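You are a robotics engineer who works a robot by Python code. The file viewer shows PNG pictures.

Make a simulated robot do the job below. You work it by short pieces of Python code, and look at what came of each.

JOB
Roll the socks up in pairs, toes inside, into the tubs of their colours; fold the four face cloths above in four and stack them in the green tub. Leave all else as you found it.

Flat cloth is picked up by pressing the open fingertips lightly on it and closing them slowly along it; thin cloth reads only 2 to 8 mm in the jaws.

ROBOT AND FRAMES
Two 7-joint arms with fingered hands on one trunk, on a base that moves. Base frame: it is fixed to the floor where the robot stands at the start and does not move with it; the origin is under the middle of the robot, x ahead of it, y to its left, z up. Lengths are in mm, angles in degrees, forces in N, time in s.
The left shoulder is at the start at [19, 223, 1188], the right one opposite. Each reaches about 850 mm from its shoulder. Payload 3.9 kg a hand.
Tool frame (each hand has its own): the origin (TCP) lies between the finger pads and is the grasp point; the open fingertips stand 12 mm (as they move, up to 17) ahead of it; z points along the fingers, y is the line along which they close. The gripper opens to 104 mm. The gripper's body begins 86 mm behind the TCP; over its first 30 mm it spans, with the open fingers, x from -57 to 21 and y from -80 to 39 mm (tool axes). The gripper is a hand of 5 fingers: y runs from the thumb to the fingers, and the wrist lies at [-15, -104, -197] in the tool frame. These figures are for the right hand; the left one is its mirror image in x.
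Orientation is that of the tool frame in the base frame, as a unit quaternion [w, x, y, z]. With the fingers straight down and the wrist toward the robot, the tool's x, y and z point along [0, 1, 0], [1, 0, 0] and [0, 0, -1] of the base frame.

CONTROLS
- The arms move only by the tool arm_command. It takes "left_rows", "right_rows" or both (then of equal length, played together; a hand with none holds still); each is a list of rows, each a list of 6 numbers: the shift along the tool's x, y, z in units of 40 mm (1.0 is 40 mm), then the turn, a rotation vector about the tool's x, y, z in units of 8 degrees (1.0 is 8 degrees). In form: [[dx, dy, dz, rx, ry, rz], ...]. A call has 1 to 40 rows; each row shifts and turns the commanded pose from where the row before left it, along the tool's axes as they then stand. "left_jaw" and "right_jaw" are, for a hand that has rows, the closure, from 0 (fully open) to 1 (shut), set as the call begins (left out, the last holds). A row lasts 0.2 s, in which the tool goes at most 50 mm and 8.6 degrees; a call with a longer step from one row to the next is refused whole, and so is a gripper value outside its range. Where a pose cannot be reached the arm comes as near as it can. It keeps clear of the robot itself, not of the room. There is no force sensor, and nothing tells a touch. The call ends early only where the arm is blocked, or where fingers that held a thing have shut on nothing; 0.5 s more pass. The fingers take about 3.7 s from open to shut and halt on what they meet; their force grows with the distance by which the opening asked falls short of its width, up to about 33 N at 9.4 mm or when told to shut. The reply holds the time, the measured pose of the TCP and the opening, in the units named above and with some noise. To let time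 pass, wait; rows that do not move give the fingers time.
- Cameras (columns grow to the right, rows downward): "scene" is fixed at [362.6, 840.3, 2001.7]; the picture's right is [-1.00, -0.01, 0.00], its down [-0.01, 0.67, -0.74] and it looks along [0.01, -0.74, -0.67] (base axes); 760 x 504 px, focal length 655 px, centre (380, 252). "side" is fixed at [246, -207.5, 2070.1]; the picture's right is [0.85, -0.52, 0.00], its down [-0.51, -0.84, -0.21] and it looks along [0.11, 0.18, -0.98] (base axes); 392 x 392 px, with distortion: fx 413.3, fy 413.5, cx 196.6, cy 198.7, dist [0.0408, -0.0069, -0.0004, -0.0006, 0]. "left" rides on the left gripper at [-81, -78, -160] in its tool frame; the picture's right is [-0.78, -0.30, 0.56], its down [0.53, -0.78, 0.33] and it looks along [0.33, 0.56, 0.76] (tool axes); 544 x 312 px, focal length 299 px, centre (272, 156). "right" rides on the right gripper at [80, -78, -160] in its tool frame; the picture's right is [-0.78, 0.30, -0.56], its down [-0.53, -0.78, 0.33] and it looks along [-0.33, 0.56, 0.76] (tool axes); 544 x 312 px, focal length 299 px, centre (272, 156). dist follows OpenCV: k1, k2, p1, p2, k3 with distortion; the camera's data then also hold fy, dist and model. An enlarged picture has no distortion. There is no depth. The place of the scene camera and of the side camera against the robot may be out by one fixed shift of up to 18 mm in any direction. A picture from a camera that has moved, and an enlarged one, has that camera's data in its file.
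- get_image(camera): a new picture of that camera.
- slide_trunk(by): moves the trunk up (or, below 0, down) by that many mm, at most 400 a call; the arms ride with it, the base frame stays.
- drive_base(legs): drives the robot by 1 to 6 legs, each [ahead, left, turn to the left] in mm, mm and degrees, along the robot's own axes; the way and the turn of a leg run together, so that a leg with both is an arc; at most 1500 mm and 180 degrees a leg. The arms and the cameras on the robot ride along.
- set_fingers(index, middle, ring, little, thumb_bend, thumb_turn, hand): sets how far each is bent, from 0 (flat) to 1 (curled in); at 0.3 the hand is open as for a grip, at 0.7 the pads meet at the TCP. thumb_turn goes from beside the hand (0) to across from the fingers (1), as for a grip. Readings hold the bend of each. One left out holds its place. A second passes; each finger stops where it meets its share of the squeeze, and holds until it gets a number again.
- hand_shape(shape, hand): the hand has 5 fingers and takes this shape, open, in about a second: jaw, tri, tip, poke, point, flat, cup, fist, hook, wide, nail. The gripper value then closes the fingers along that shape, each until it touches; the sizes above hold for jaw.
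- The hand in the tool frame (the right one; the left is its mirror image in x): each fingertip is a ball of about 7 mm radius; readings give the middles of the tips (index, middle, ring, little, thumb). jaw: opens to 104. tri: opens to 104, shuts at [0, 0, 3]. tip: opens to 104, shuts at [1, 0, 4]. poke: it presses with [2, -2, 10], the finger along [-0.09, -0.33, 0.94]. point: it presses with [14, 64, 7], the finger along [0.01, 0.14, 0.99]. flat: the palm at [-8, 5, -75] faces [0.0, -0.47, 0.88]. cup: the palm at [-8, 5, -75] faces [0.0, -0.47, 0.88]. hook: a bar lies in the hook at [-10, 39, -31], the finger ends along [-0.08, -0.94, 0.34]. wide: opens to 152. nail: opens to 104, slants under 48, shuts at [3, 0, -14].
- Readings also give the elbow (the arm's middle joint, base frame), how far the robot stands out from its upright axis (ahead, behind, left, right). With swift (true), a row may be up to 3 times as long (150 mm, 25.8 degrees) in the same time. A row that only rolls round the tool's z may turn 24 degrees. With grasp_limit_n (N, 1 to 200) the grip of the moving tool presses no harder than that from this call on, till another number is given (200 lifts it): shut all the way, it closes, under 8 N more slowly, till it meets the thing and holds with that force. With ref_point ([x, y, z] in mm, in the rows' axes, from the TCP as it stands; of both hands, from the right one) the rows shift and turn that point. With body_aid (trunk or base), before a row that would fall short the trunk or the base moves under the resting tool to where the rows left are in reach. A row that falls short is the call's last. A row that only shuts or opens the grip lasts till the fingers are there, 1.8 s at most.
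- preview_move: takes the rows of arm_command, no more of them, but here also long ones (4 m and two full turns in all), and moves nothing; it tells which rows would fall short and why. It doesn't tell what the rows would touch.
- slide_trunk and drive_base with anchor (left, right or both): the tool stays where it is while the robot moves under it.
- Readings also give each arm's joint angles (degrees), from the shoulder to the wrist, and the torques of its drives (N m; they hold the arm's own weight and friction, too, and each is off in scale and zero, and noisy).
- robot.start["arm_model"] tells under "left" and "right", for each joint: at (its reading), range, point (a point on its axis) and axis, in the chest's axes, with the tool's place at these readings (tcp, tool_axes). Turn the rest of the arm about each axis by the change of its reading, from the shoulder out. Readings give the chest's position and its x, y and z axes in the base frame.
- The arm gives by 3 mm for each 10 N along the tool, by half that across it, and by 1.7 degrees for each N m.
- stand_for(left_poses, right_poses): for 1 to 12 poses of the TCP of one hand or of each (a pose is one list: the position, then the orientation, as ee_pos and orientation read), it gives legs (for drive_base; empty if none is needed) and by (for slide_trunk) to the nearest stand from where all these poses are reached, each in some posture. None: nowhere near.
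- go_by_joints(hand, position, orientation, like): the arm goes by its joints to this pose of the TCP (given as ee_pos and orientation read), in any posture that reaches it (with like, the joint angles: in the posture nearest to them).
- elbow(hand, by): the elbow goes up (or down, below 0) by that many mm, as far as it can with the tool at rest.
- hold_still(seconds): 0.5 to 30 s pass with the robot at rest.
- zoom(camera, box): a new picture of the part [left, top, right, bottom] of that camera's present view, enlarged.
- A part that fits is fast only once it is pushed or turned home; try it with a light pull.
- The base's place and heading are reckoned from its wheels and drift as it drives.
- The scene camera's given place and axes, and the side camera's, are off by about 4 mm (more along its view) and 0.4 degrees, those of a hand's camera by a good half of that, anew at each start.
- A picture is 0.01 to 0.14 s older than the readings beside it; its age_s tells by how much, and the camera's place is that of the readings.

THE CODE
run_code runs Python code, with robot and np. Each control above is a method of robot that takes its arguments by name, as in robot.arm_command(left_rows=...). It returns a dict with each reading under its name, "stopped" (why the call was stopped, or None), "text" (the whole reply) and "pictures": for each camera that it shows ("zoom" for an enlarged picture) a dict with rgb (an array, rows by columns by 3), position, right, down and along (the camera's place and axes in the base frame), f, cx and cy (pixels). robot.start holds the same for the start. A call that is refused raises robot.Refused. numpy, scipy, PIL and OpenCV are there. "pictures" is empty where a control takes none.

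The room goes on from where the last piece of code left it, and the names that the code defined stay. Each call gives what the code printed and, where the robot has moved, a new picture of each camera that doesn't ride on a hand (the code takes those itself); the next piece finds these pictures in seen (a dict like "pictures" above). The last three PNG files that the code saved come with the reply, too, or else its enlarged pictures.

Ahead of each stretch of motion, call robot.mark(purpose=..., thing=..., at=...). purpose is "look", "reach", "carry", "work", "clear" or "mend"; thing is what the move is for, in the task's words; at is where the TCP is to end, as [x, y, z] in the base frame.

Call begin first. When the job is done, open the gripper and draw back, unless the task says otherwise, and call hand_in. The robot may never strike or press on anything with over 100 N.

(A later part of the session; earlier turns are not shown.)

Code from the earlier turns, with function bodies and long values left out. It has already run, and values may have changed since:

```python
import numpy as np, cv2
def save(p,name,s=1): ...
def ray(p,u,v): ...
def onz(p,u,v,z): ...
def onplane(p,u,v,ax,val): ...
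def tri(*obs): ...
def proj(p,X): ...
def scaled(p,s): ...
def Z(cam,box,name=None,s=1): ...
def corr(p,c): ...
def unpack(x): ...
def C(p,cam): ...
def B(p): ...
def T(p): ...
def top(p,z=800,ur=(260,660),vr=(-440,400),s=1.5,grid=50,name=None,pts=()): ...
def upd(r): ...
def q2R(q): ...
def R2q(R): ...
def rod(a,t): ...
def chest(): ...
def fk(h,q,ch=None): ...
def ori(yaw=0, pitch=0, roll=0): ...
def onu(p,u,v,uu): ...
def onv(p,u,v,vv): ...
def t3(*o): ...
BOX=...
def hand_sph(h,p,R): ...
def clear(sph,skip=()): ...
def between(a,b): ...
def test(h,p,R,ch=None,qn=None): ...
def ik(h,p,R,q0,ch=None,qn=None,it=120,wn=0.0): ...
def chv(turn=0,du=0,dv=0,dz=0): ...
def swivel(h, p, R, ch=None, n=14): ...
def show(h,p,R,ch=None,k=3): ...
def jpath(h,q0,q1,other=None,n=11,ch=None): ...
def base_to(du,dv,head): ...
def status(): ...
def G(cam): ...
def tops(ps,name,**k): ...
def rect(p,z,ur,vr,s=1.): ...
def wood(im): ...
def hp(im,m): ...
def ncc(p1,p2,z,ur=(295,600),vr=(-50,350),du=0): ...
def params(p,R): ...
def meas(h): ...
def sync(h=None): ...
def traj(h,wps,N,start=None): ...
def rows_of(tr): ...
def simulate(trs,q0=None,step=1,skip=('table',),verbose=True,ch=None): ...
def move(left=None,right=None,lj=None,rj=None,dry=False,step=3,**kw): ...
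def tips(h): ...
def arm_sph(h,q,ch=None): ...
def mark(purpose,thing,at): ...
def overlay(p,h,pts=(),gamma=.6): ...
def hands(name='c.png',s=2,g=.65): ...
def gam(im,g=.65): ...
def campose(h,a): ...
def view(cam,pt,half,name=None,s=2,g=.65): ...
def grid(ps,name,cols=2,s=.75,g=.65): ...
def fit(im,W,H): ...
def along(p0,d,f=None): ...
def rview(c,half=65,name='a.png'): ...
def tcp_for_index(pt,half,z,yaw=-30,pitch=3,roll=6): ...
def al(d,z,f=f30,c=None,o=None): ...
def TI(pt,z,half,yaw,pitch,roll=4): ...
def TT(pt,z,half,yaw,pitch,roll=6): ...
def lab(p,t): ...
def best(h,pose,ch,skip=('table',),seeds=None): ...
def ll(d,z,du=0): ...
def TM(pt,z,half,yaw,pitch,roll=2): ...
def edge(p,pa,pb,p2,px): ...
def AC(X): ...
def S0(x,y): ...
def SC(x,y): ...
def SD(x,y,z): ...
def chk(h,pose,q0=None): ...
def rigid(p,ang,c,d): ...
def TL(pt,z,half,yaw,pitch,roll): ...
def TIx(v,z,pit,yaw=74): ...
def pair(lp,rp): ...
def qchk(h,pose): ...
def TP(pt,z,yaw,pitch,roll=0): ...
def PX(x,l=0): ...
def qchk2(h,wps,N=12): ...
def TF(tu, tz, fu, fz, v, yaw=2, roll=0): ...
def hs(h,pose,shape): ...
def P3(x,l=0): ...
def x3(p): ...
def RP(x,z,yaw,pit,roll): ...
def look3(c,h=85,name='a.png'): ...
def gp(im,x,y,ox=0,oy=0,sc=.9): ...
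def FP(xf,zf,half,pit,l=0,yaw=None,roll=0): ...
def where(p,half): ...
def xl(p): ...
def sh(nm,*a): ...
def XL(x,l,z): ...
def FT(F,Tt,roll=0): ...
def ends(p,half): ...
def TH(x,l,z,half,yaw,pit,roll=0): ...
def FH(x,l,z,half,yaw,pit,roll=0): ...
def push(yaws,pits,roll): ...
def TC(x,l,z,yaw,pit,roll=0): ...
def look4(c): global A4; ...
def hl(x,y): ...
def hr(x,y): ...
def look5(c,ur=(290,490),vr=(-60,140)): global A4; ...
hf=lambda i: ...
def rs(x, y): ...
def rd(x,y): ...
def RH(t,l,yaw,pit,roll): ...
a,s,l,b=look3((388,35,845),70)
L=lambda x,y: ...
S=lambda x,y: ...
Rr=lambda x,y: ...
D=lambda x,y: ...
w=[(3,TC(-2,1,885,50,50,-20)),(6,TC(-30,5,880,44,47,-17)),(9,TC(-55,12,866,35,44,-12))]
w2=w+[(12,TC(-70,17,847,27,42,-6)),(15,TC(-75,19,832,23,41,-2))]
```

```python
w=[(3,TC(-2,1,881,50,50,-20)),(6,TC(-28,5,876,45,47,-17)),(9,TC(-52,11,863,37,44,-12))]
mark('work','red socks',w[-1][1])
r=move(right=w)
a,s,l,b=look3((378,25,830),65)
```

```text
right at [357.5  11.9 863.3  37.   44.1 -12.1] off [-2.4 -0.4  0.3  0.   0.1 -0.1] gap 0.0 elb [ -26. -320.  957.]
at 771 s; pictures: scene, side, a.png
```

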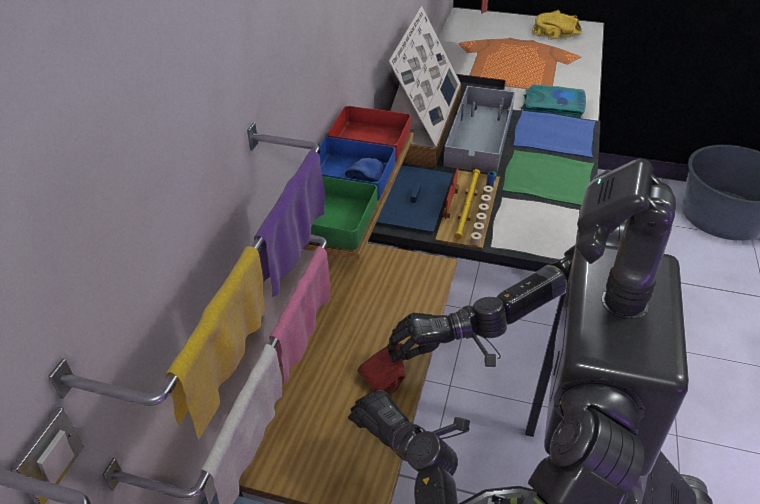

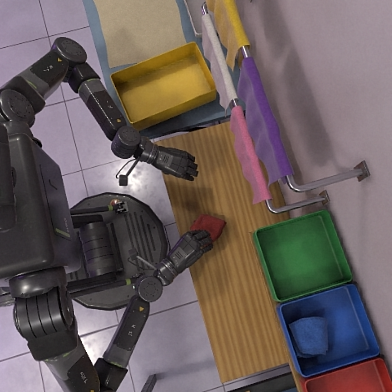

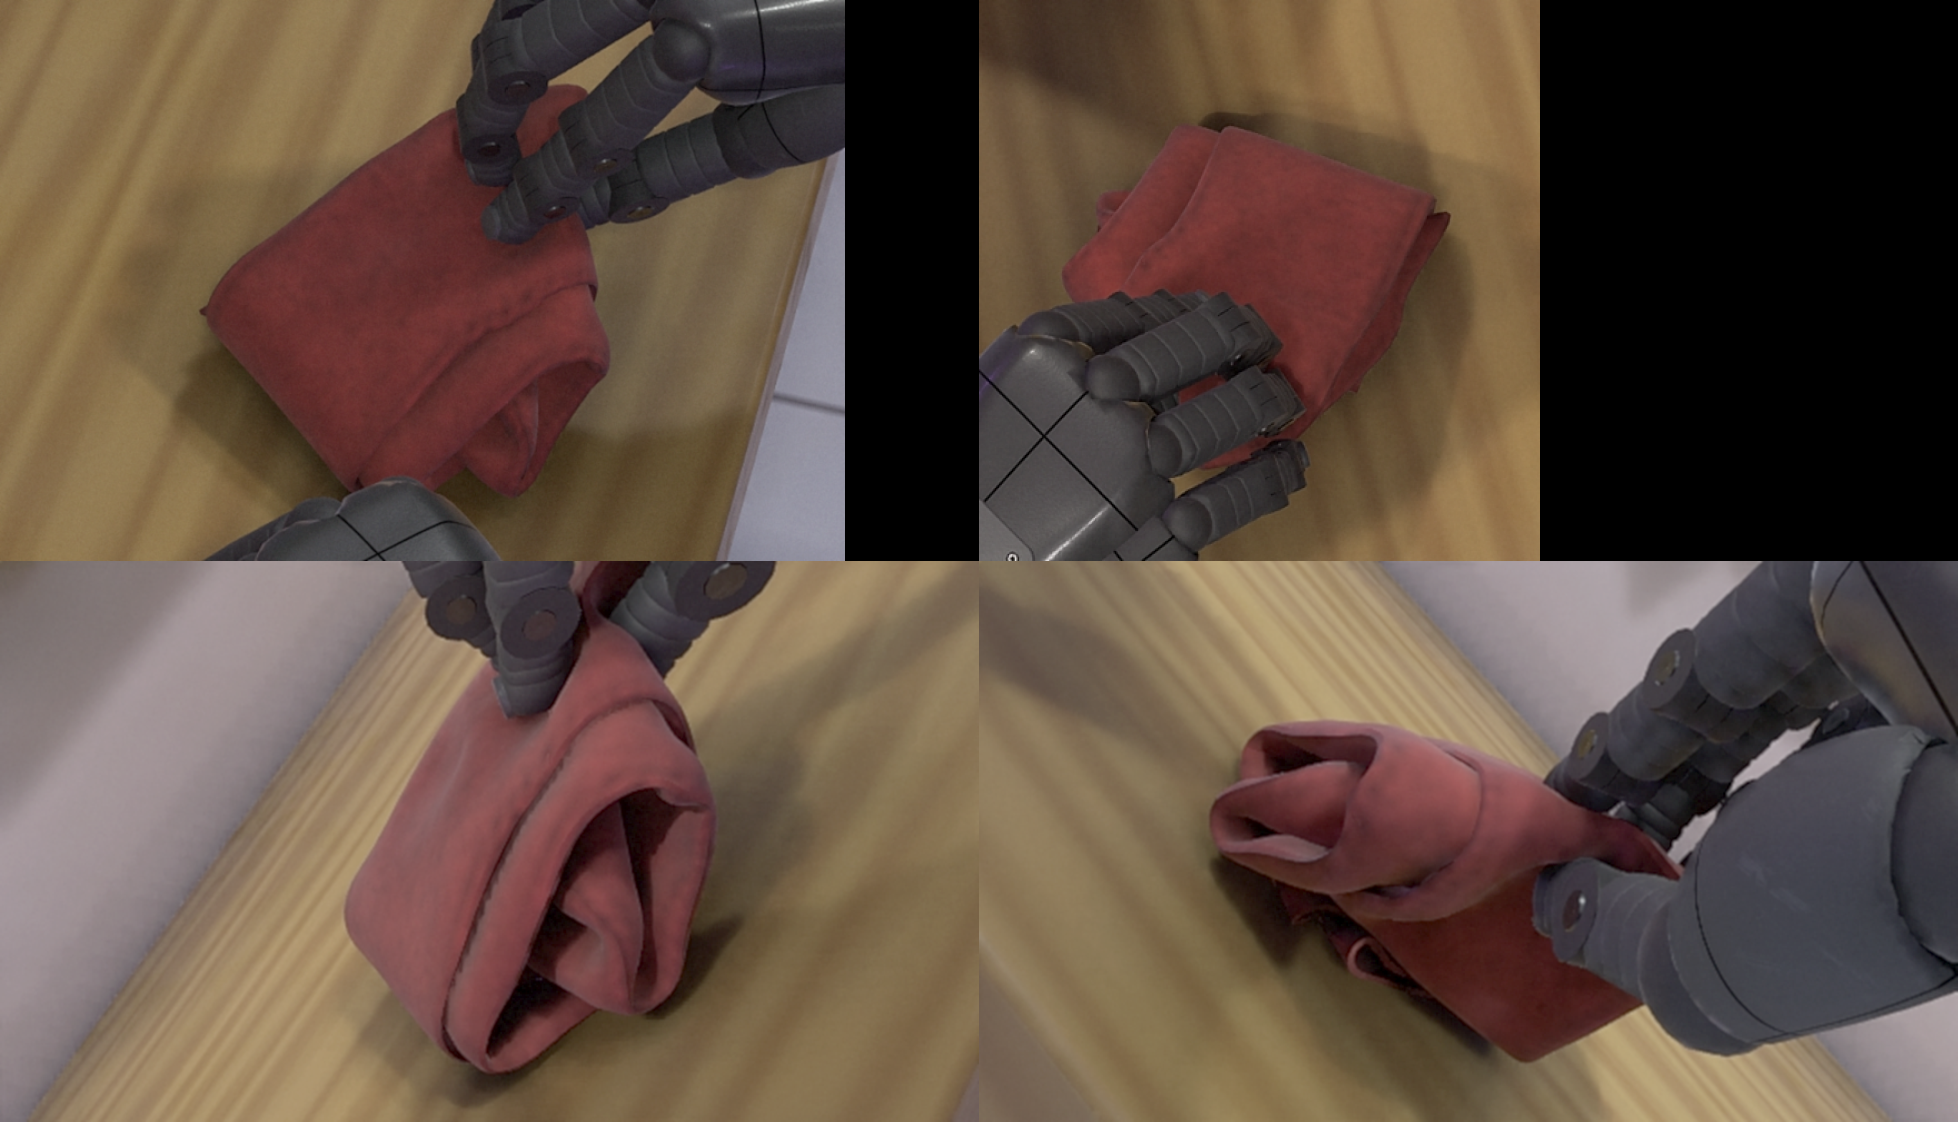

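```python
L=lambda x,y:gp(l,x,y,0,562);S=lambda x,y:gp(a,x,y,0,0);Rr=lambda x,y:gp(b,x,y,979,562);D=lambda x,y:gp(s,x,y,979,0)
sh('A fold near',L(445,1045),D(1228,127))
sh('B fold near',L(490,1068),D(1180,127),Rr(1250,740))
sh('A fold far',L(347,905),D(1435,203),S(210,310))
sh('B nose end',L(645,1010),S(515,492),Rr(1212,820))
print('A near cuff',xl(T(onz(*Rr(1355,972),804))),'B near cuff',xl(T(onz(*Rr(1290,918),804))),'A far',xl(T(onz(*D(1357,392),804))))
sh('A nose far',Rr(1528,1060),D(1345,395))
print(xl(tips('right')[4]),xl(tips('right')[0]))
b2=view('right',(372,25,815),45);l2=view('left',(362,55,822),35)
grid([l2,b2],'a.png',cols=2,s=.9,g=.45)
```

```text
A fold near [383.  75. 816.] [  9.  38. 816.] [0.1, 0.1]
B fold near [370.  79. 811.] [  3.  50. 811.] [0.9, 0.6, 1.0]
A fold far [433.  38. 827.] [ 17. -24. 827.] [6.2, 2.2, 7.6]
B nose end [343.  64. 806.] [-27.  59. 806.] [2.6, 3.0, 1.0]
A near cuff [-51.  23. 804.] B near cuff [-43.  39. 804.] A far [-41. -31. 804.]
A nose far [393. -15. 801.] [-49. -32. 801.] [6.3, 6.3]
[-63.  12. 852.] [-48.  17. 861.]
at 774 s; pictures: a.png
```

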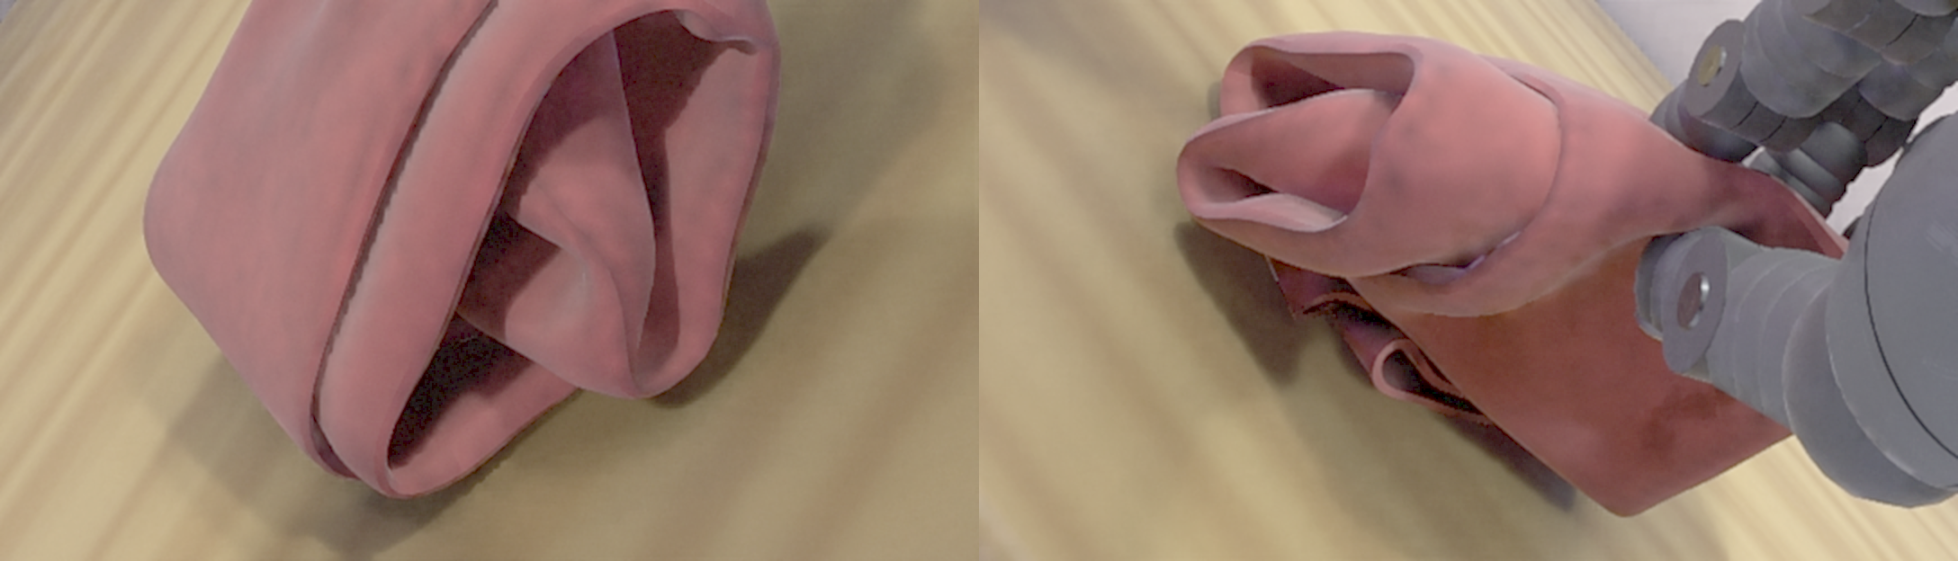

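```python
print({k:(v[0].round().tolist(),v[1].round().tolist()) for k,v in BOX.items()})
w=[(4,[362,12,930,32,34,-12]),(9,[350,-70,1040,18,22,-9]),(15,[345,-250,1180,6,16,-8]),(21,[385,-410,1262,3,18,-10]),(26,[470,-452,1275,5,20,-12])]
tr=move(right=w,dry=True,step=2)
```

```text
Traceback (most recent call last):
  File "code492", line 1, in <module>
    print({k:(v[0].round().tolist(),v[1].round().tolist()) for k,v in BOX.items()})
              ^^^^^^^^^^
AttributeError: 'list' object has no attribute 'round'. Did you mean: 'count'?
at 774 s; pictures: none, as the robot has not moved
```

```python
a=view('scene',(540,-400,1130),170,s=1.2);s=view('side',(540,-340,1130),150,s=1.5)
i1=top(a,z=1151,ur=(420,660),vr=(-560,-190),s=2.4,grid=20);i2=top(s,z=1151,ur=(420,660),vr=(-560,-190),s=2.4,grid=20)
save(np.hstack([np.array(i1),np.array(i2)]),'a.png',1)
```

```text
at 777 s; pictures: a.png
```

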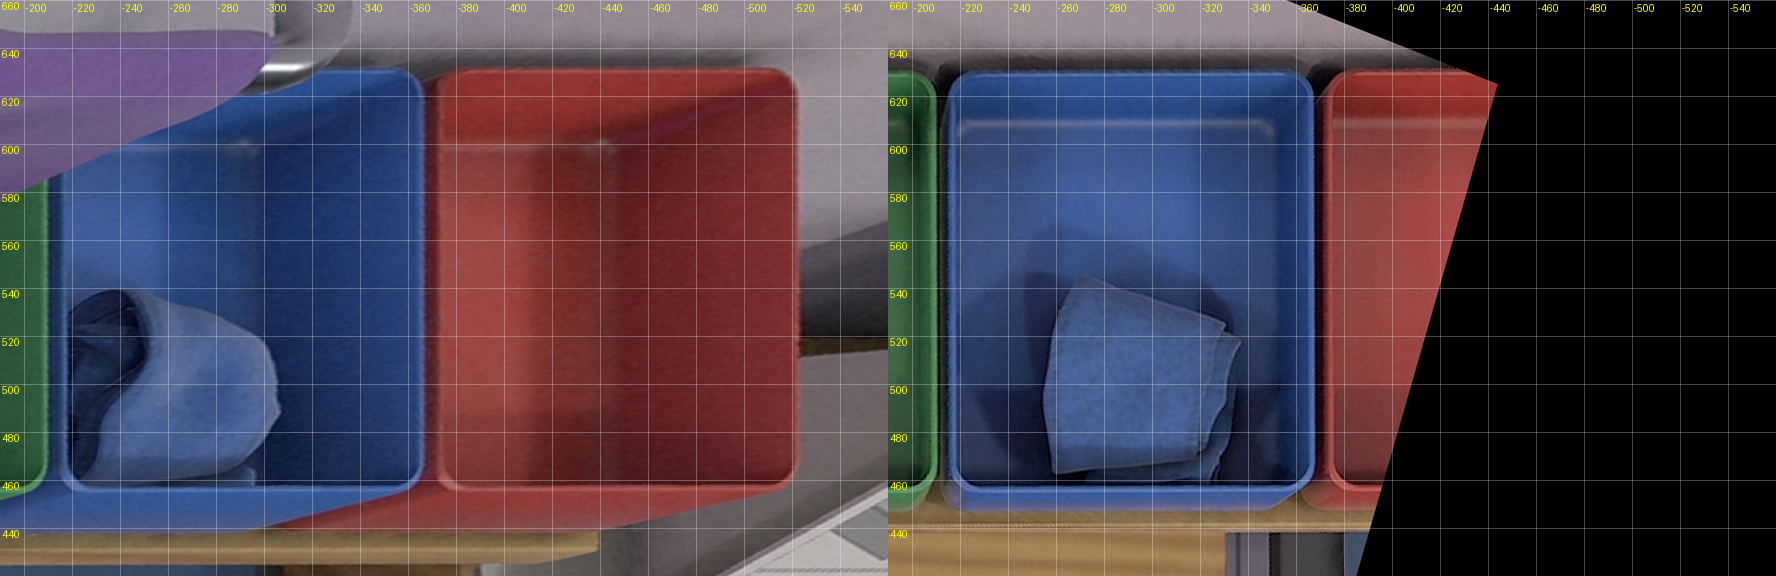

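```python
print(BOX)
w=[(4,[362,12,930,32,34,-12]),(9,[350,-70,1040,18,22,-9]),(15,[345,-250,1180,6,16,-8]),(21,[385,-410,1262,3,18,-10]),(26,[470,-455,1275,5,20,-12])]
tr=move(right=w,dry=True,step=2)
```

```text
{'wall': ([631, -2000, 0], [900, 2000, 3000]), 'table': ([289, -407, 760], [637, 355, 799.0]), 'shelf': ([447, -540, 1074], [637, -43, 1096]), 'tubs': ([452, -530, 1094], [630, -48, 1157]), 'lowcloth': ([492, 10, 1018], [525, 515, 1152]), 'lowrail': ([500, -24, 1132], [637, -4, 1150]), 'upcloth': ([490, 10, 1234], [525, 517, 1375]), 'uprail': ([500, -24, 1354], [637, -4, 1372]), 'ltable': ([190, 376, 790], [637, 1200, 835]), 'rtable': ([0, -1100, 760], [637, -446, 830]), 'tray': ([228, 392, 830], [520, 600, 903]), 'bracket': ([470, -102, 1066], [637, -78, 1076])}
max step 41.0 3.9
 0 r [ -5  47 -37 127 -42 -24  66] e0 [(124, 'rtable', 'elb'), (134, 'lowcloth', 'lit')] | (113, 'fm', 'fm')
 2 r [  3  52 -44 132 -30 -35  59] e0 [(117, 'lowcloth', 'lit'), (125, 'rtable', 'elb')] | (111, 'fm', 'fm')
 4 r [ 17  53 -48 141 -11 -53  50] e0 [(90, 'shelf', 'lit'), (97, 'lowcloth', 'lit')] | (119, 'fm', 'fm')
 6 r [ 13  40 -26 142  13 -67  25] e24 [(48, 'shelf', 'lit'), (68, 'tubs', 'lit')] | (149, 'fm', 'fm')
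 8 r [ 33  52 -27 142  36 -81  35] e37 [(15, 'shelf', 'lit'), (24, 'tubs', 'lit')] | (214, 'fm', 'fm')
10 r [ 44  64 -25 142  52 -84  41] e30 [(30, 'tubs', 'lit'), (33, 'shelf', 'fm')] | (284, 'fm', 'fm')
12 r [ 42  78 -12 142  63 -81  42] e7 [(53, 'tubs', 'fm'), (80, 'shelf', 'fm')] | (358, 'cam', 'cam')
14 r [ 40 105 -13 135  79 -60  39] e0 [(76, 'tubs', 'fm'), (118, 'shelf', 'fm')] | (427, 'cam', 'cam')
16 r [ 47 110 -19 124  90 -58  25] e0 [(100, 'tubs', 'fm'), (150, 'shelf', 'fm')] | (468, 'cam', 'up')
18 r [ 47 109 -17 112  95 -60  12] e0 [(122, 'tubs', 'fm'), (178, 'shelf', 'fm')] | (468, 'cam', 'up')
20 r [ 39 105  -7 100  96 -63   3] e0 [(140, 'tubs', 'fm'), (198, 'shelf', 'fm')] | (464, 'cam', 'up')
22 r [ 24 105   5  91  98 -61  -3] e0 [(146, 'tubs', 'fm'), (186, 'wall', 'fm')] | (463, 'cam', 'up')
24 r [  3 111  16  79 107 -53 -11] e0 [(137, 'tubs', 'thm'), (142, 'wall', 'fm')] | (462, 'cam', 'up')
26 r [ -7 114  21  72 113 -50 -16] e0 [(117, 'wall', 'fm'), (128, 'tubs', 'thm')] | (459, 'cam', 'up')
right hand would fall short: row 5, 6, 7, 8, 9, 10, 11, 12, 13, 14, 15 (row 5: joint 4 at its end (1 is at the shoulder); short by 3.0 mm and 0.0 degrees; another posture of the arm reaches the last pose; with body_aid the robot looks for a place from which the rows are in reach)
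right fingertips at the last pose, as now bent (base frame): [[336.0, -558.0, 1271.0], [333.0, -576.0, 1275.0], [325.0, -589.0, 1280.0], [320.0, -600.0, 1295.0], [318.0, -562.0, 1267.0]]
at 777 s; pictures: scene, side
```

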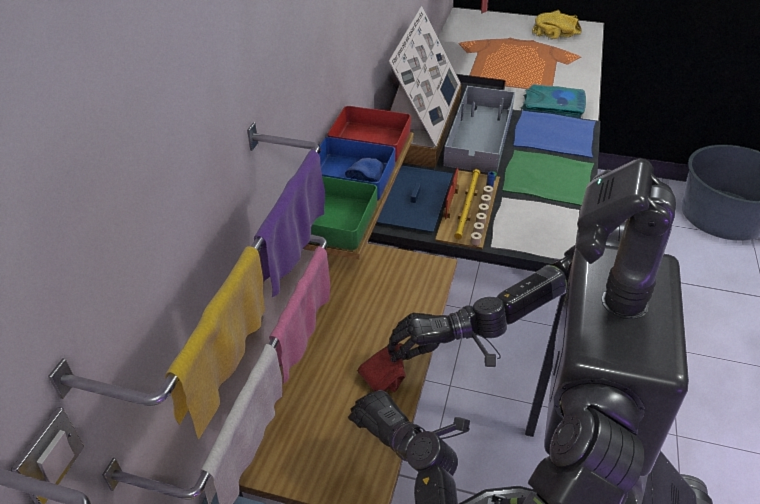

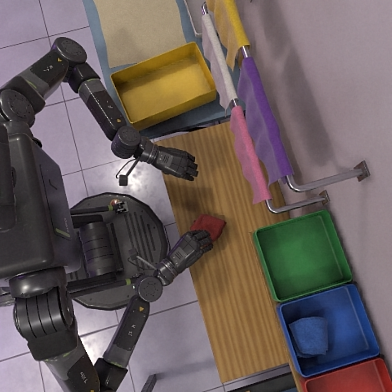

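```python
w=[(4,[385,0,935,34,28,-12]),(8,[385,-110,968,22,16,-9]),(13,[360,-280,1020,8,12,-8]),(18,[350,-390,1130,2,12,-8]),(23,[380,-440,1252,3,17,-10]),(27,[470,-455,1275,5,20,-12])]
tr=move(right=w,dry=True,step=2)
q=simulate(tr,verbose=False)
w3=[(5,[555,-457,1245,6,22,-14]),(10,[592,-457,1186,10,46,-20]),(16,[545,-452,1165,0,36,-12]),(22,[528,-450,1134,-8,26,-2])]
t3_={'right':traj('right',w3,22,start=w[-1][1])}
q2=simulate(t3_,q0=q,step=2,skip=('table',))
print(T(fk('right',q['right'],None)[2][3]).round(),T(fk('right',q2['right'],None)[2][3]).round())
```

```text
max step 38.5 5.4
 0 r [ -5  47 -37 127 -42 -24  66] e0 [(124, 'rtable', 'elb'), (134, 'lowcloth', 'lit')] | (113, 'fm', 'fm')
 2 r [ 10  54 -47 133 -21 -37  57] e0 [(102, 'lowcloth', 'lit'), (114, 'shelf', 'lit')] | (113, 'fm', 'fm')
 4 r [ 29  57 -52 138   5 -54  46] e0 [(70, 'lowcloth', 'lit'), (70, 'shelf', 'lit')] | (129, 'fm', 'fm')
 6 r [ 36  63 -50 139  20 -60  44] e0 [(50, 'shelf', 'lit'), (58, 'bracket', 'lit')] | (174, 'fm', 'fm')
 8 r [ 38  74 -45 138  34 -58  45] e0 [(38, 'shelf', 'lit'), (52, 'bracket', 'lit')] | (244, 'fm', 'fm')
10 r [ 37  88 -42 136  43 -50  46] e0 [(28, 'shelf', 'lit'), (47, 'tubs', 'lit')] | (312, 'cam', 'cam')
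12 r [ 36 103 -43 132  53 -39  44] e0 [(31, 'shelf', 'lit'), (43, 'tubs', 'lit')] | (373, 'cam', 'cam')
14 r [ 36 112 -43 127  66 -31  36] e0 [(38, 'shelf', 'fm'), (44, 'tubs', 'fm')] | (429, 'cam', 'cam')
16 r [ 34 120 -40 120  87 -28  19] e0 [(49, 'tubs', 'fm'), (51, 'shelf', 'fm')] | (473, 'cam', 'up')
18 r [ 38 121 -37 112 103 -35   4] e0 [(54, 'tubs', 'fm'), (85, 'shelf', 'fm')] | (474, 'cam', 'up')
20 r [ 38 119 -29 103 110 -44  -4] e0 [(81, 'tubs', 'fm'), (132, 'shelf', 'fm')] | (474, 'cam', 'up')
22 r [ 34 117 -18  94 112 -50  -9] e0 [(122, 'tubs', 'fm'), (180, 'shelf', 'fm')] | (472, 'cam', 'up')
24 r [ 23 115  -7  87 113 -51 -12] e0 [(140, 'tubs', 'fm'), (186, 'wall', 'fm')] | (469, 'cam', 'up')
26 r [  0 117  10  75 118 -47 -17] e0 [(129, 'wall', 'fm'), (131, 'tubs', 'thm')] | (463, 'cam', 'up')
27 r [ -4 118  13  72 120 -46 -19] e0 [(117, 'wall', 'fm'), (128, 'tubs', 'thm')] | (461, 'cam', 'up')
every row is in reach
right fingertips at the last pose, as now bent (base frame): [[336.0, -558.0, 1271.0], [332.0, -575.0, 1275.0], [324.0, -589.0, 1281.0], [319.0, -600.0, 1295.0], [318.0, -562.0, 1267.0]]
 0 r [ -4 118  13  72 120 -46 -19] e0 [(117, 'wall', 'fm'), (128, 'tubs', 'thm')] | (461, 'cam', 'up')
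 2 r [-12 120  17  68 123 -43 -21] e0 [(93, 'wall', 'fm'), (115, 'tubs', 'thm')] | (457, 'cam', 'up')
 4 r [-25 123  23  61 128 -39 -25] e0 [(49, 'wall', 'fm'), (97, 'tubs', 'thm')] | (448, 'cam', 'up')
 6 r [-30 122  26  61 129 -31 -26] e0 [(27, 'wall', 'fm'), (74, 'tubs', 'thm')] | (445, 'cam', 'up')
 8 r [-32 115  26  70 125 -11 -26] e0 [(20, 'wall', 'fm'), (31, 'tubs', 'thm')] | (446, 'cam', 'up')
10 r [-41 110  34  73 123   0 -30] e0 [(1, 'tubs', 'thm'), (20, 'wall', 'fm')] | (443, 'cam', 'up')
12 r [-32 112  20  76 127   3 -28] e0 [(-5, 'tubs', 'thm'), (28, 'wall', 'fm')] | (446, 'cam', 'up')
14 r [-22 118   3  80 134   4 -25] e0 [(-6, 'tubs', 'thm'), (44, 'wall', 'fm')] | (451, 'cam', 'up')
16 r [-18 123  -4  83 139   3 -23] e0 [(-8, 'tubs', 'thm'), (53, 'shelf', 'thm')] | (453, 'cam', 'up')
18 r [-18 124  -6  82 141  -1 -20] e0 [(-11, 'tubs', 'thm'), (47, 'shelf', 'thm')] | (453, 'cam', 'up')
20 r [-18 125  -6  81 143  -6 -19] e0 [(-11, 'tubs', 'thm'), (38, 'shelf', 'thm')] | (452, 'cam', 'up')
22 r [-19 125  -6  80 144  -8 -18] e0 [(-11, 'tubs', 'thm'), (34, 'shelf', 'thm')] | (452, 'cam', 'up')
[  19. -374. 1343.] [  68. -357. 1354.]
at 777 s; pictures: scene, side
```

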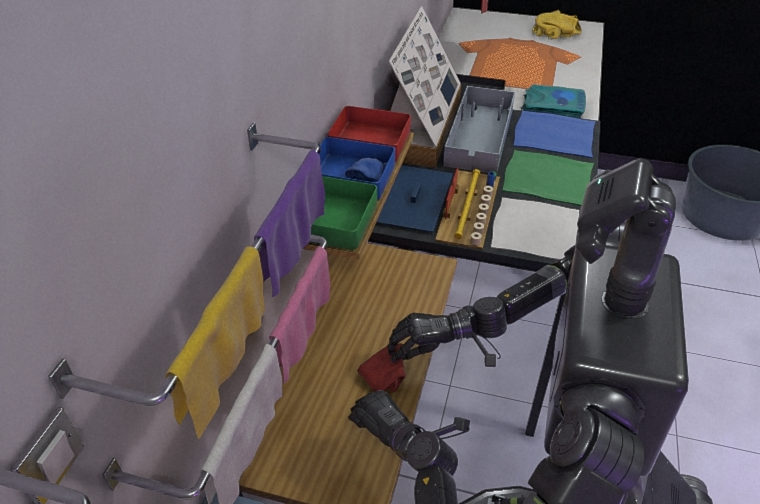

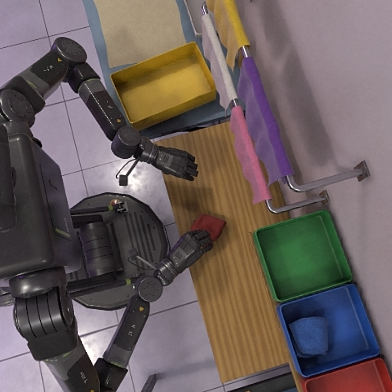

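```python
for nm,w in dict(a=[(4,[395,0,925,32,34,-12]),(9,[410,-150,940,18,32,-10]),(14,[390,-330,975,4,34,-10]),(19,[365,-420,1110,0,34,-10]),(24,[385,-450,1252,2,30,-10]),(28,[470,-455,1275,5,24,-12])],
                 b=[(4,[395,0,925,32,34,-12]),(9,[405,-150,945,12,24,-4]),(14,[375,-330,985,-8,22,0]),(19,[355,-420,1120,-8,22,0]),(24,[385,-450,1252,-3,22,-5]),(28,[470,-455,1275,5,22,-12])]).items():
    print(nm);tr=move(right=w,dry=True,step=3)
    q=simulate(tr,verbose=False);print(T(fk('right',q['right'],None)[2][3]).round())
p=[470,-455,1275,5,22,-12]
for qq in swivel('right',p[:3],ori(*p[3:])): print(qq.round(),T(fk('right',qq,None)[2][3]).round())
```

```text
a
max step 40.5 3.8
 0 r [ -5  47 -37 127 -42 -24  66] e0 [(124, 'rtable', 'elb'), (134, 'lowcloth', 'lit')] | (113, 'fm', 'fm')
 3 r [ 17  54 -49 134 -14 -43  53] e0 [(82, 'lowcloth', 'lit'), (90, 'shelf', 'lit')] | (121, 'fm', 'fm')
 6 r [ 21  60 -46 135  -4 -48  54] e0 [(64, 'shelf', 'lit'), (67, 'bracket', 'lit')] | (173, 'fm', 'fm')
 9 r [ 11  78 -35 132  -6 -40  72] e0 [(56, 'shelf', 'lit'), (77, 'tubs', 'lit')] | (264, 'cam', 'cam')
12 r [  2 101 -37 128 -29 -37 115] e0 [(46, 'shelf', 'lit'), (66, 'tubs', 'lit')] | (349, 'kn', 'cam')
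15 r [ 12 114 -51 122 -43 -33 139] e0 [(39, 'shelf', 'fm'), (53, 'tubs', 'fm')] | (426, 'kn', 'cam')
18 r [ 26 126 -55 119 -51 -18 155] e0 [(53, 'tubs', 'fm'), (60, 'shelf', 'fm')] | (474, 'cam', 'up')
21 r [ 38 128 -48 110 -54   5 161] e0 [(84, 'tubs', 'fm'), (134, 'shelf', 'fm')] | (477, 'cam', 'up')
24 r [ 35 124 -31  97 -51  26 160] e0 [(143, 'tubs', 'fm'), (192, 'shelf', 'thm')] | (476, 'cam', 'up')
27 r [  6 121  -4  79 -50  35 158] e0 [(126, 'tubs', 'thm'), (133, 'wall', 'fm')] | (466, 'cam', 'up')
28 r [  1 122   0  76 -49  36 157] e0 [(121, 'wall', 'fm'), (124, 'tubs', 'thm')] | (464, 'cam', 'up')
every row is in reach
right fingertips at the last pose, as now bent (base frame): [[336.0, -558.0, 1271.0], [332.0, -575.0, 1275.0], [324.0, -589.0, 1280.0], [318.0, -599.0, 1294.0], [319.0, -562.0, 1266.0]]
[   5. -364. 1362.]
b
max step 41.1 5.0
 0 r [ -5  47 -37 127 -42 -24  66] e0 [(124, 'rtable', 'elb'), (134, 'lowcloth', 'lit')] | (113, 'fm', 'fm')
 3 r [ 16  54 -48 134 -15 -42  54] e0 [(82, 'lowcloth', 'lit'), (91, 'shelf', 'lit')] | (121, 'fm', 'fm')
 6 r [ 25  60 -47 136   3 -53  52] e0 [(63, 'shelf', 'lit'), (66, 'bracket', 'lit')] | (174, 'fm', 'fm')
 9 r [ 21  78 -39 133  15 -45  63] e0 [(54, 'shelf', 'kn'), (73, 'tubs', 'kn')] | (272, 'kn', 'cam')
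12 r [ 16 102 -39 130   9 -35  92] e0 [(49, 'shelf', 'lit'), (69, 'tubs', 'lit')] | (354, 'kn', 'cam')
15 r [ 23 116 -50 123   6 -19 105] e0 [(39, 'shelf', 'fm'), (54, 'tubs', 'fm')] | (442, 'kn', 'cam')
18 r [ 22 130 -48 115  12   0 108] e0 [(53, 'tubs', 'fm'), (63, 'shelf', 'fm')] | (475, 'cam', 'up')
21 r [ 16 141 -43 104  16  16 114] e0 [(84, 'tubs', 'fm'), (135, 'shelf', 'fm')] | (472, 'cam', 'up')
24 r [ 11 145 -36  91  10  27 122] e0 [(138, 'tubs', 'fm'), (197, 'shelf', 'fm')] | (468, 'cam', 'up')
27 r [ -4 143 -25  76   9  30 120] e0 [(129, 'tubs', 'thm'), (130, 'wall', 'fm')] | (459, 'cam', 'up')
28 r [ -6 143 -23  74   9  31 120] e0 [(119, 'wall', 'fm'), (126, 'tubs', 'thm')] | (457, 'cam', 'up')
every row is in reach
right fingertips at the last pose, as now bent (base frame): [[336.0, -558.0, 1271.0], [333.0, -576.0, 1275.0], [325.0, -589.0, 1280.0], [319.0, -600.0, 1295.0], [319.0, -562.0, 1267.0]]
[  37. -292. 1439.]
[ 76.  52.   6.  74.  43. -97. -27.] [ 184. -345. 1155.]
[ 76.  60.  -6.  74.  54. -91. -21.] [ 150. -369. 1164.]
[ 77.  61.  -8.  74.  56. -90. -20.] [ 145. -372. 1166.]
[ 77.  63. -12.  74.  59. -88. -19.] [ 135. -378. 1171.]
[ 79.  66. -18.  74.  63. -85. -17.] [ 122. -384. 1178.]
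[ 80.  68. -21.  74.  65. -83. -17.] [ 117. -387. 1182.]
[ 82.  69. -24.  74.  67. -82. -16.] [ 110. -390. 1186.]
[ 85.  71. -31.  74.  70. -79. -15.] [ 101. -393. 1193.]
[ 99.  76. -52.  74.  77. -73. -13.] [  79. -400. 1213.]
[101.  76. -55.  74.  78. -73. -13.] [  77. -400. 1215.]
[124.  78. -85.  74.  85. -67. -12.] [  58. -402. 1237.]
[ 140.   78. -105.   74.   90.  -63.  -12.] [  48. -402. 1252.]
at 777 s; pictures: scene, side
```

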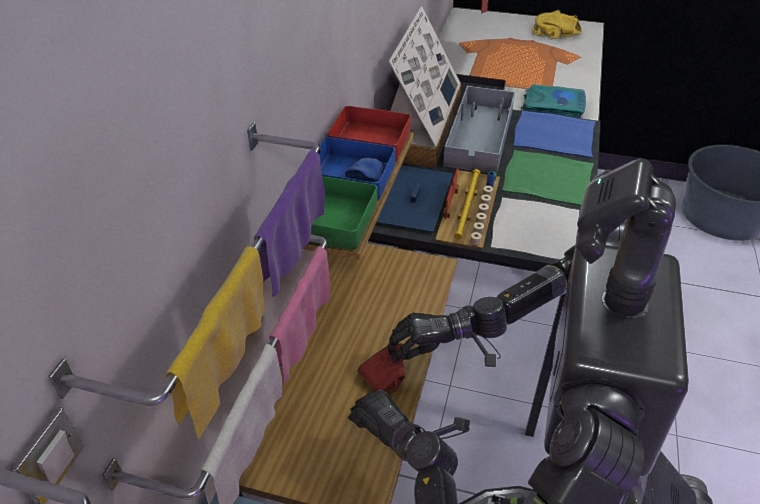

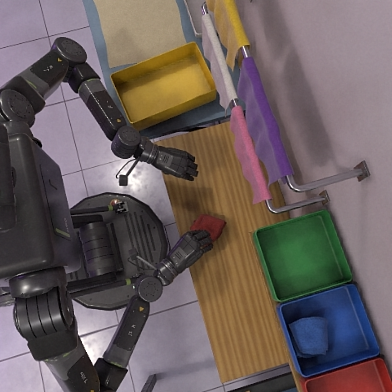

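```python
w=[(4,[382,5,930,34,30,-12]),(9,[378,-110,966,22,16,-9]),(14,[352,-280,1018,8,12,-8]),(19,[345,-390,1130,2,12,-8]),(24,[378,-440,1252,3,17,-10]),(27,[440,-455,1272,5,20,-12])]
tr=move(right=w,dry=True,step=3)
```

```text
max step 39.2 4.7
 0 r [ -5  47 -37 127 -42 -24  66] e0 [(124, 'rtable', 'elb'), (134, 'lowcloth', 'lit')] | (113, 'fm', 'fm')
 3 r [ 19  55 -50 136 -10 -45  51] e0 [(85, 'lowcloth', 'lit'), (93, 'shelf', 'lit')] | (117, 'fm', 'fm')
 6 r [ 33  60 -50 140  14 -60  45] e0 [(57, 'shelf', 'lit'), (72, 'bracket', 'lit')] | (155, 'fm', 'fm')
 9 r [ 36  75 -44 139  32 -58  46] e0 [(42, 'shelf', 'lit'), (58, 'bracket', 'lit')] | (242, 'fm', 'fm')
12 r [ 34  98 -42 136  46 -43  49] e0 [(37, 'shelf', 'lit'), (52, 'tubs', 'lit')] | (340, 'cam', 'cam')
15 r [ 33 116 -43 128  65 -27  39] e0 [(46, 'shelf', 'fm'), (51, 'tubs', 'fm')] | (428, 'cam', 'cam')
18 r [ 32 125 -39 117 102 -25   8] e0 [(56, 'tubs', 'fm'), (71, 'shelf', 'fm')] | (475, 'cam', 'up')
21 r [ 36 122 -31 104 114 -41  -7] e0 [(84, 'tubs', 'fm'), (133, 'shelf', 'fm')] | (475, 'cam', 'up')
24 r [ 29 119 -16  91 117 -48 -12] e0 [(135, 'tubs', 'fm'), (194, 'shelf', 'fm')] | (473, 'cam', 'up')
27 r [  8 117   2  78 120 -46 -18] e0 [(138, 'tubs', 'thm'), (147, 'wall', 'fm')] | (466, 'cam', 'up')
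every row is in reach
right fingertips at the last pose, as now bent (base frame): [[307.0, -550.0, 1267.0], [304.0, -568.0, 1271.0], [296.0, -581.0, 1277.0], [291.0, -592.0, 1292.0], [290.0, -554.0, 1264.0]]
at 777 s; pictures: scene, side
```

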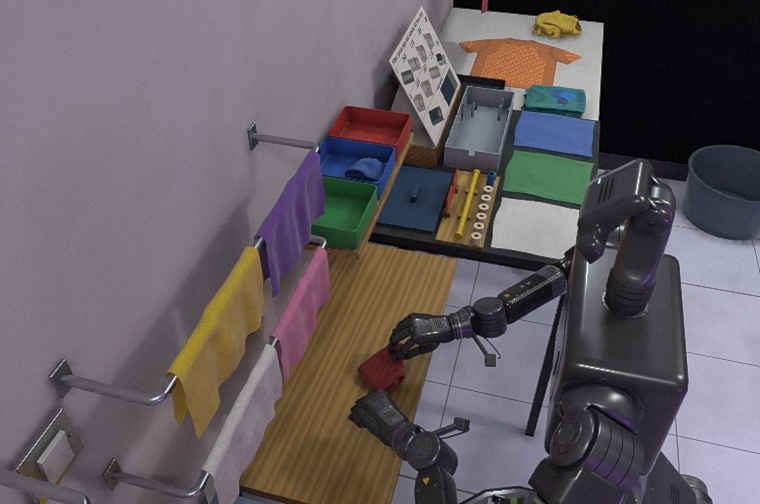

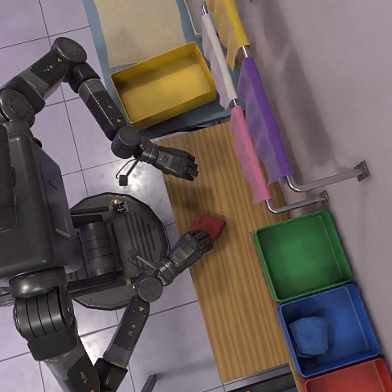

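```python
mark('carry','red socks',[440,-455,1272])
r=move(right=[(4,[382,5,925,34,30,-12]),(7,[382,-45,958,27,22,-10])])
a,s,l,b=look3((378,-45,890),85)
```

```text
right at [379.9 -45.3 957.7  27.1  22.  -10.1] off [-2.1 -0.3 -0.3  0.1  0.  -0.1] gap 0.0 elb [  83. -371. 1055.]
at 779 s; pictures: scene, side, a.png
```

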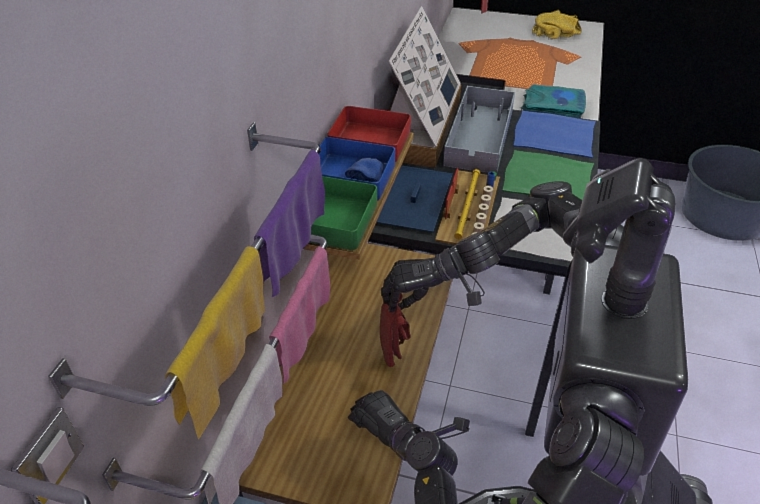

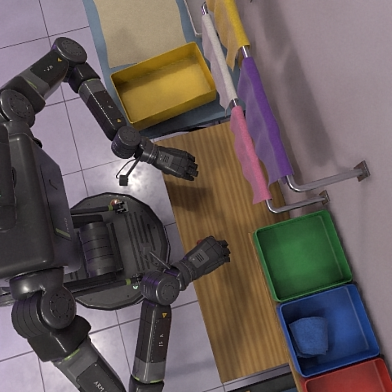

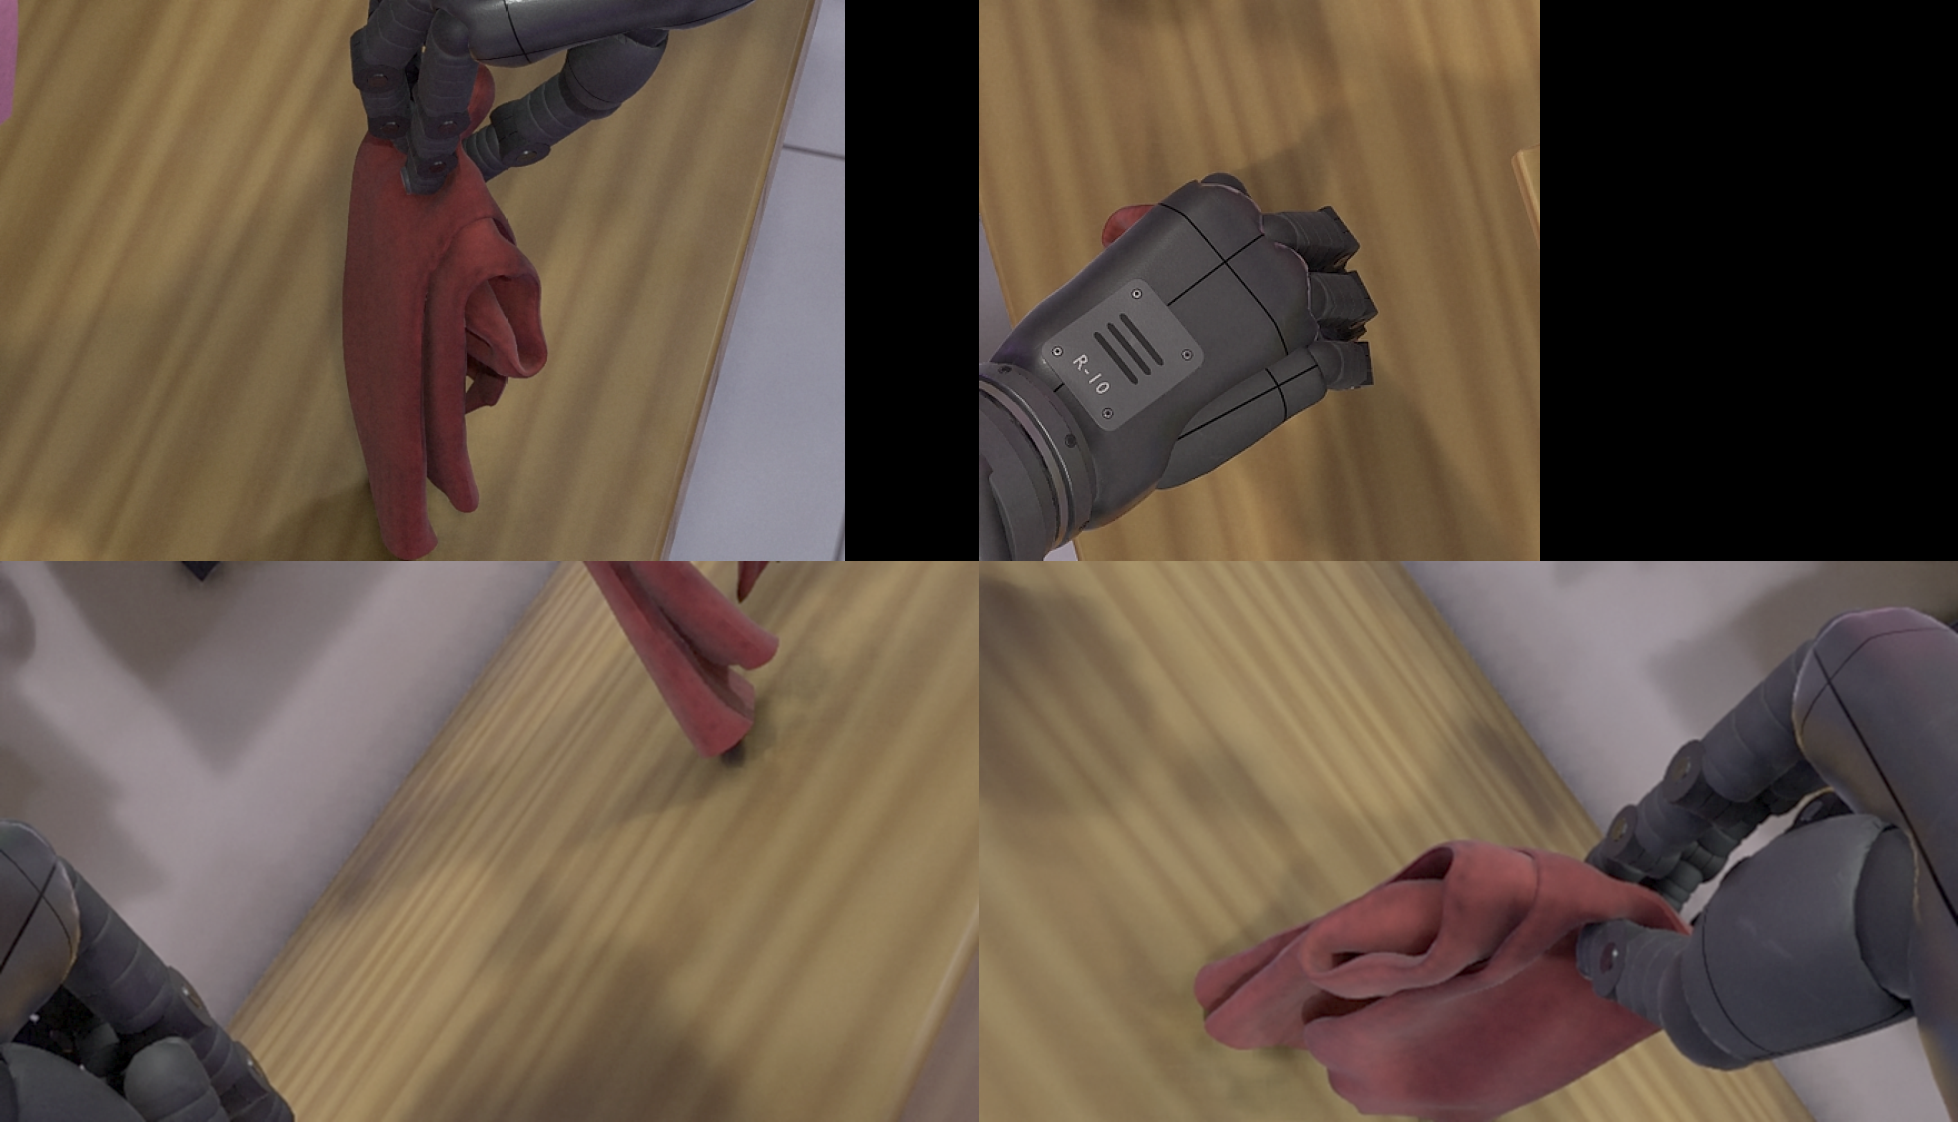

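```python
w=[(3,[376,-125,978,20,15,-9]),(8,[352,-285,1030,8,12,-8]),(13,[345,-392,1140,2,12,-8]),(18,[375,-442,1258,3,17,-10]),(21,[430,-455,1278,5,20,-12])]
tr=move(right=w,dry=True,step=3)
mark('carry','red socks',w[-1][1])
r=move(right=w)
print(status())
a=view('scene',(470,-450,1190),130,s=1);b=view('right',(450,-450,1180),110)
grid([a,b],'a.png',cols=2,s=.9,g=.6)
```

```text
max step 36.2 4.2
 0 r [ 33  62 -47 141  19 -62  46] e0 [(47, 'shelf', 'lit'), (57, 'bracket', 'lit')] | (179, 'fm', 'fm')
 3 r [ 36  77 -42 139  36 -59  46] e0 [(34, 'shelf', 'lit'), (53, 'tubs', 'lit')] | (261, 'fm', 'fm')
 6 r [ 34 101 -40 135  49 -42  47] e0 [(35, 'shelf', 'lit'), (46, 'tubs', 'lit')] | (353, 'cam', 'cam')
 9 r [ 32 117 -41 127  70 -27  35] e0 [(46, 'shelf', 'fm'), (51, 'tubs', 'fm')] | (437, 'cam', 'cam')
12 r [ 34 125 -38 116 103 -28   7] e0 [(56, 'tubs', 'fm'), (78, 'shelf', 'fm')] | (476, 'cam', 'up')
15 r [ 37 122 -29 103 114 -43  -7] e0 [(91, 'tubs', 'fm'), (141, 'shelf', 'fm')] | (475, 'cam', 'up')
18 r [ 30 119 -15  90 117 -49 -12] e0 [(142, 'tubs', 'fm'), (200, 'shelf', 'fm')] | (473, 'cam', 'up')
21 r [ 11 117   1  79 119 -47 -18] e0 [(148, 'tubs', 'thm'), (157, 'wall', 'fm')] | (467, 'cam', 'up')
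every row is in reach
right fingertips at the last pose, as now bent (base frame): [[297.0, -548.0, 1274.0], [294.0, -564.0, 1277.0], [286.0, -579.0, 1283.0], [281.0, -589.0, 1298.0], [279.0, -551.0, 1270.0]]
right at [ 428.6 -455.1 1277.6    5.1   20.1  -12.1] off [-1.4 -0.1 -0.4  0.1  0.1 -0.1] gap 0.0 elb [ -20. -382. 1333.]
left tcp [372.2 184.8 870.9] gap 0.0 q [ 32  48 -70 128 -13 -43  56] elb [114. 588. 991.] [(51, 'tray', 'fore'), (62, 'table', 'thm'), (106, 'lowcloth', 'lit')]
right tcp [ 428.6 -455.1 1277.6] gap 0.0 q [ 12 116   3  80 116 -48 -16] elb [ -20. -382. 1333.] [(150, 'tubs', 'thm'), (159, 'wall', 'fm'), (202, 'shelf', 'thm')]
t 784.9 base [-31.2 136.5] -15.6 chest z 1189.2 stopped None
None
at 785 s; pictures: scene, side, a.png
```

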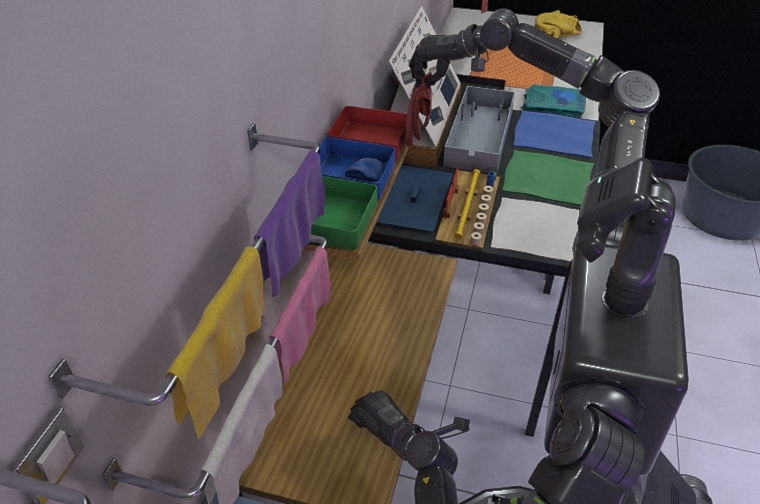

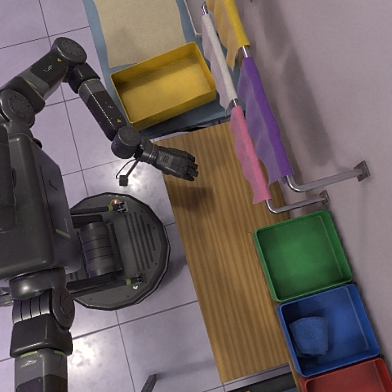

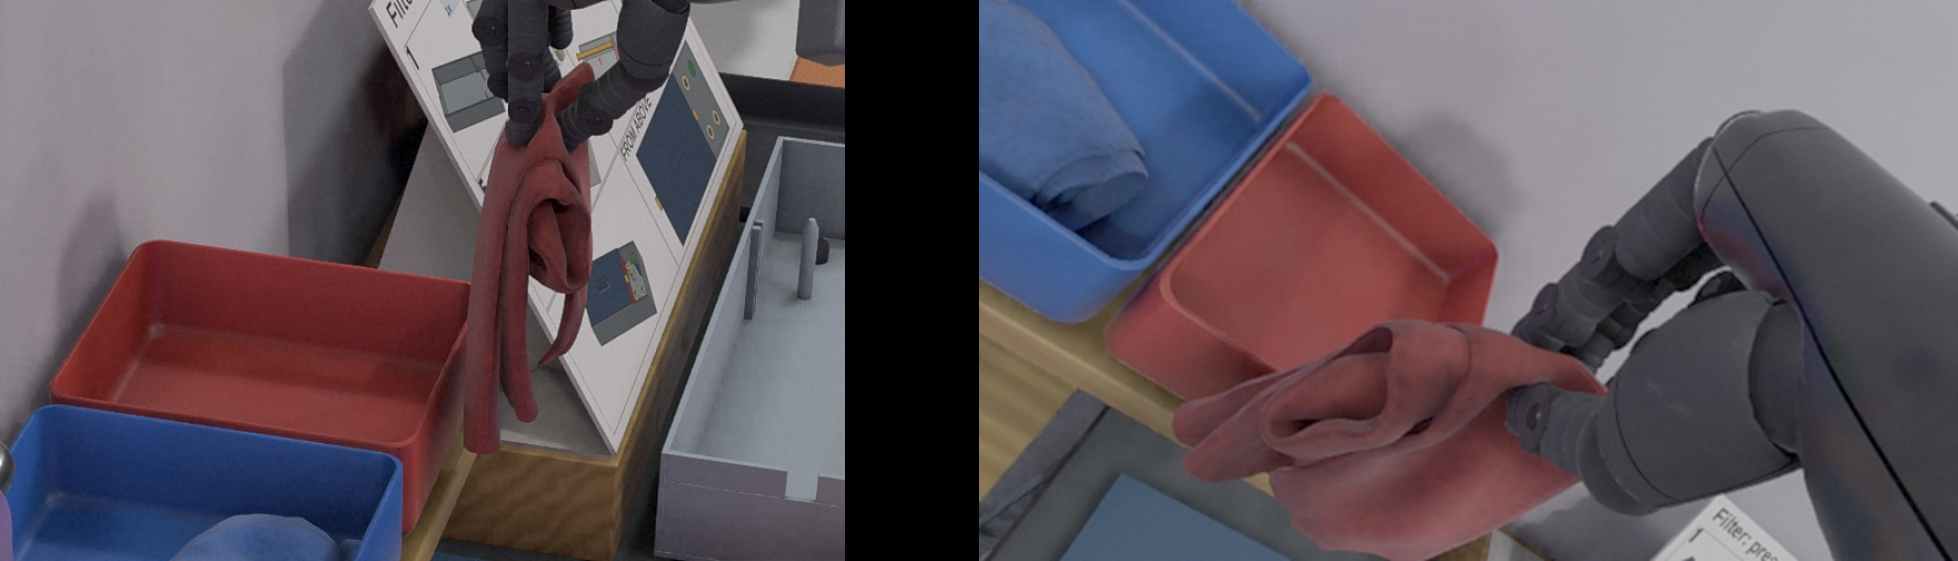

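```python
a=view('scene',(430,-455,1200),75,s=1);b=view('right',(420,-460,1190),70)
grid([a,b],'a.png',cols=2,s=.9,g=.5)
save(gam(cv2.resize(C(G('right'),'right')['rgb'],None,fx=2,fy=2),.55),'b.png')
```

```text
at 786 s; pictures: a.png, b.png
```

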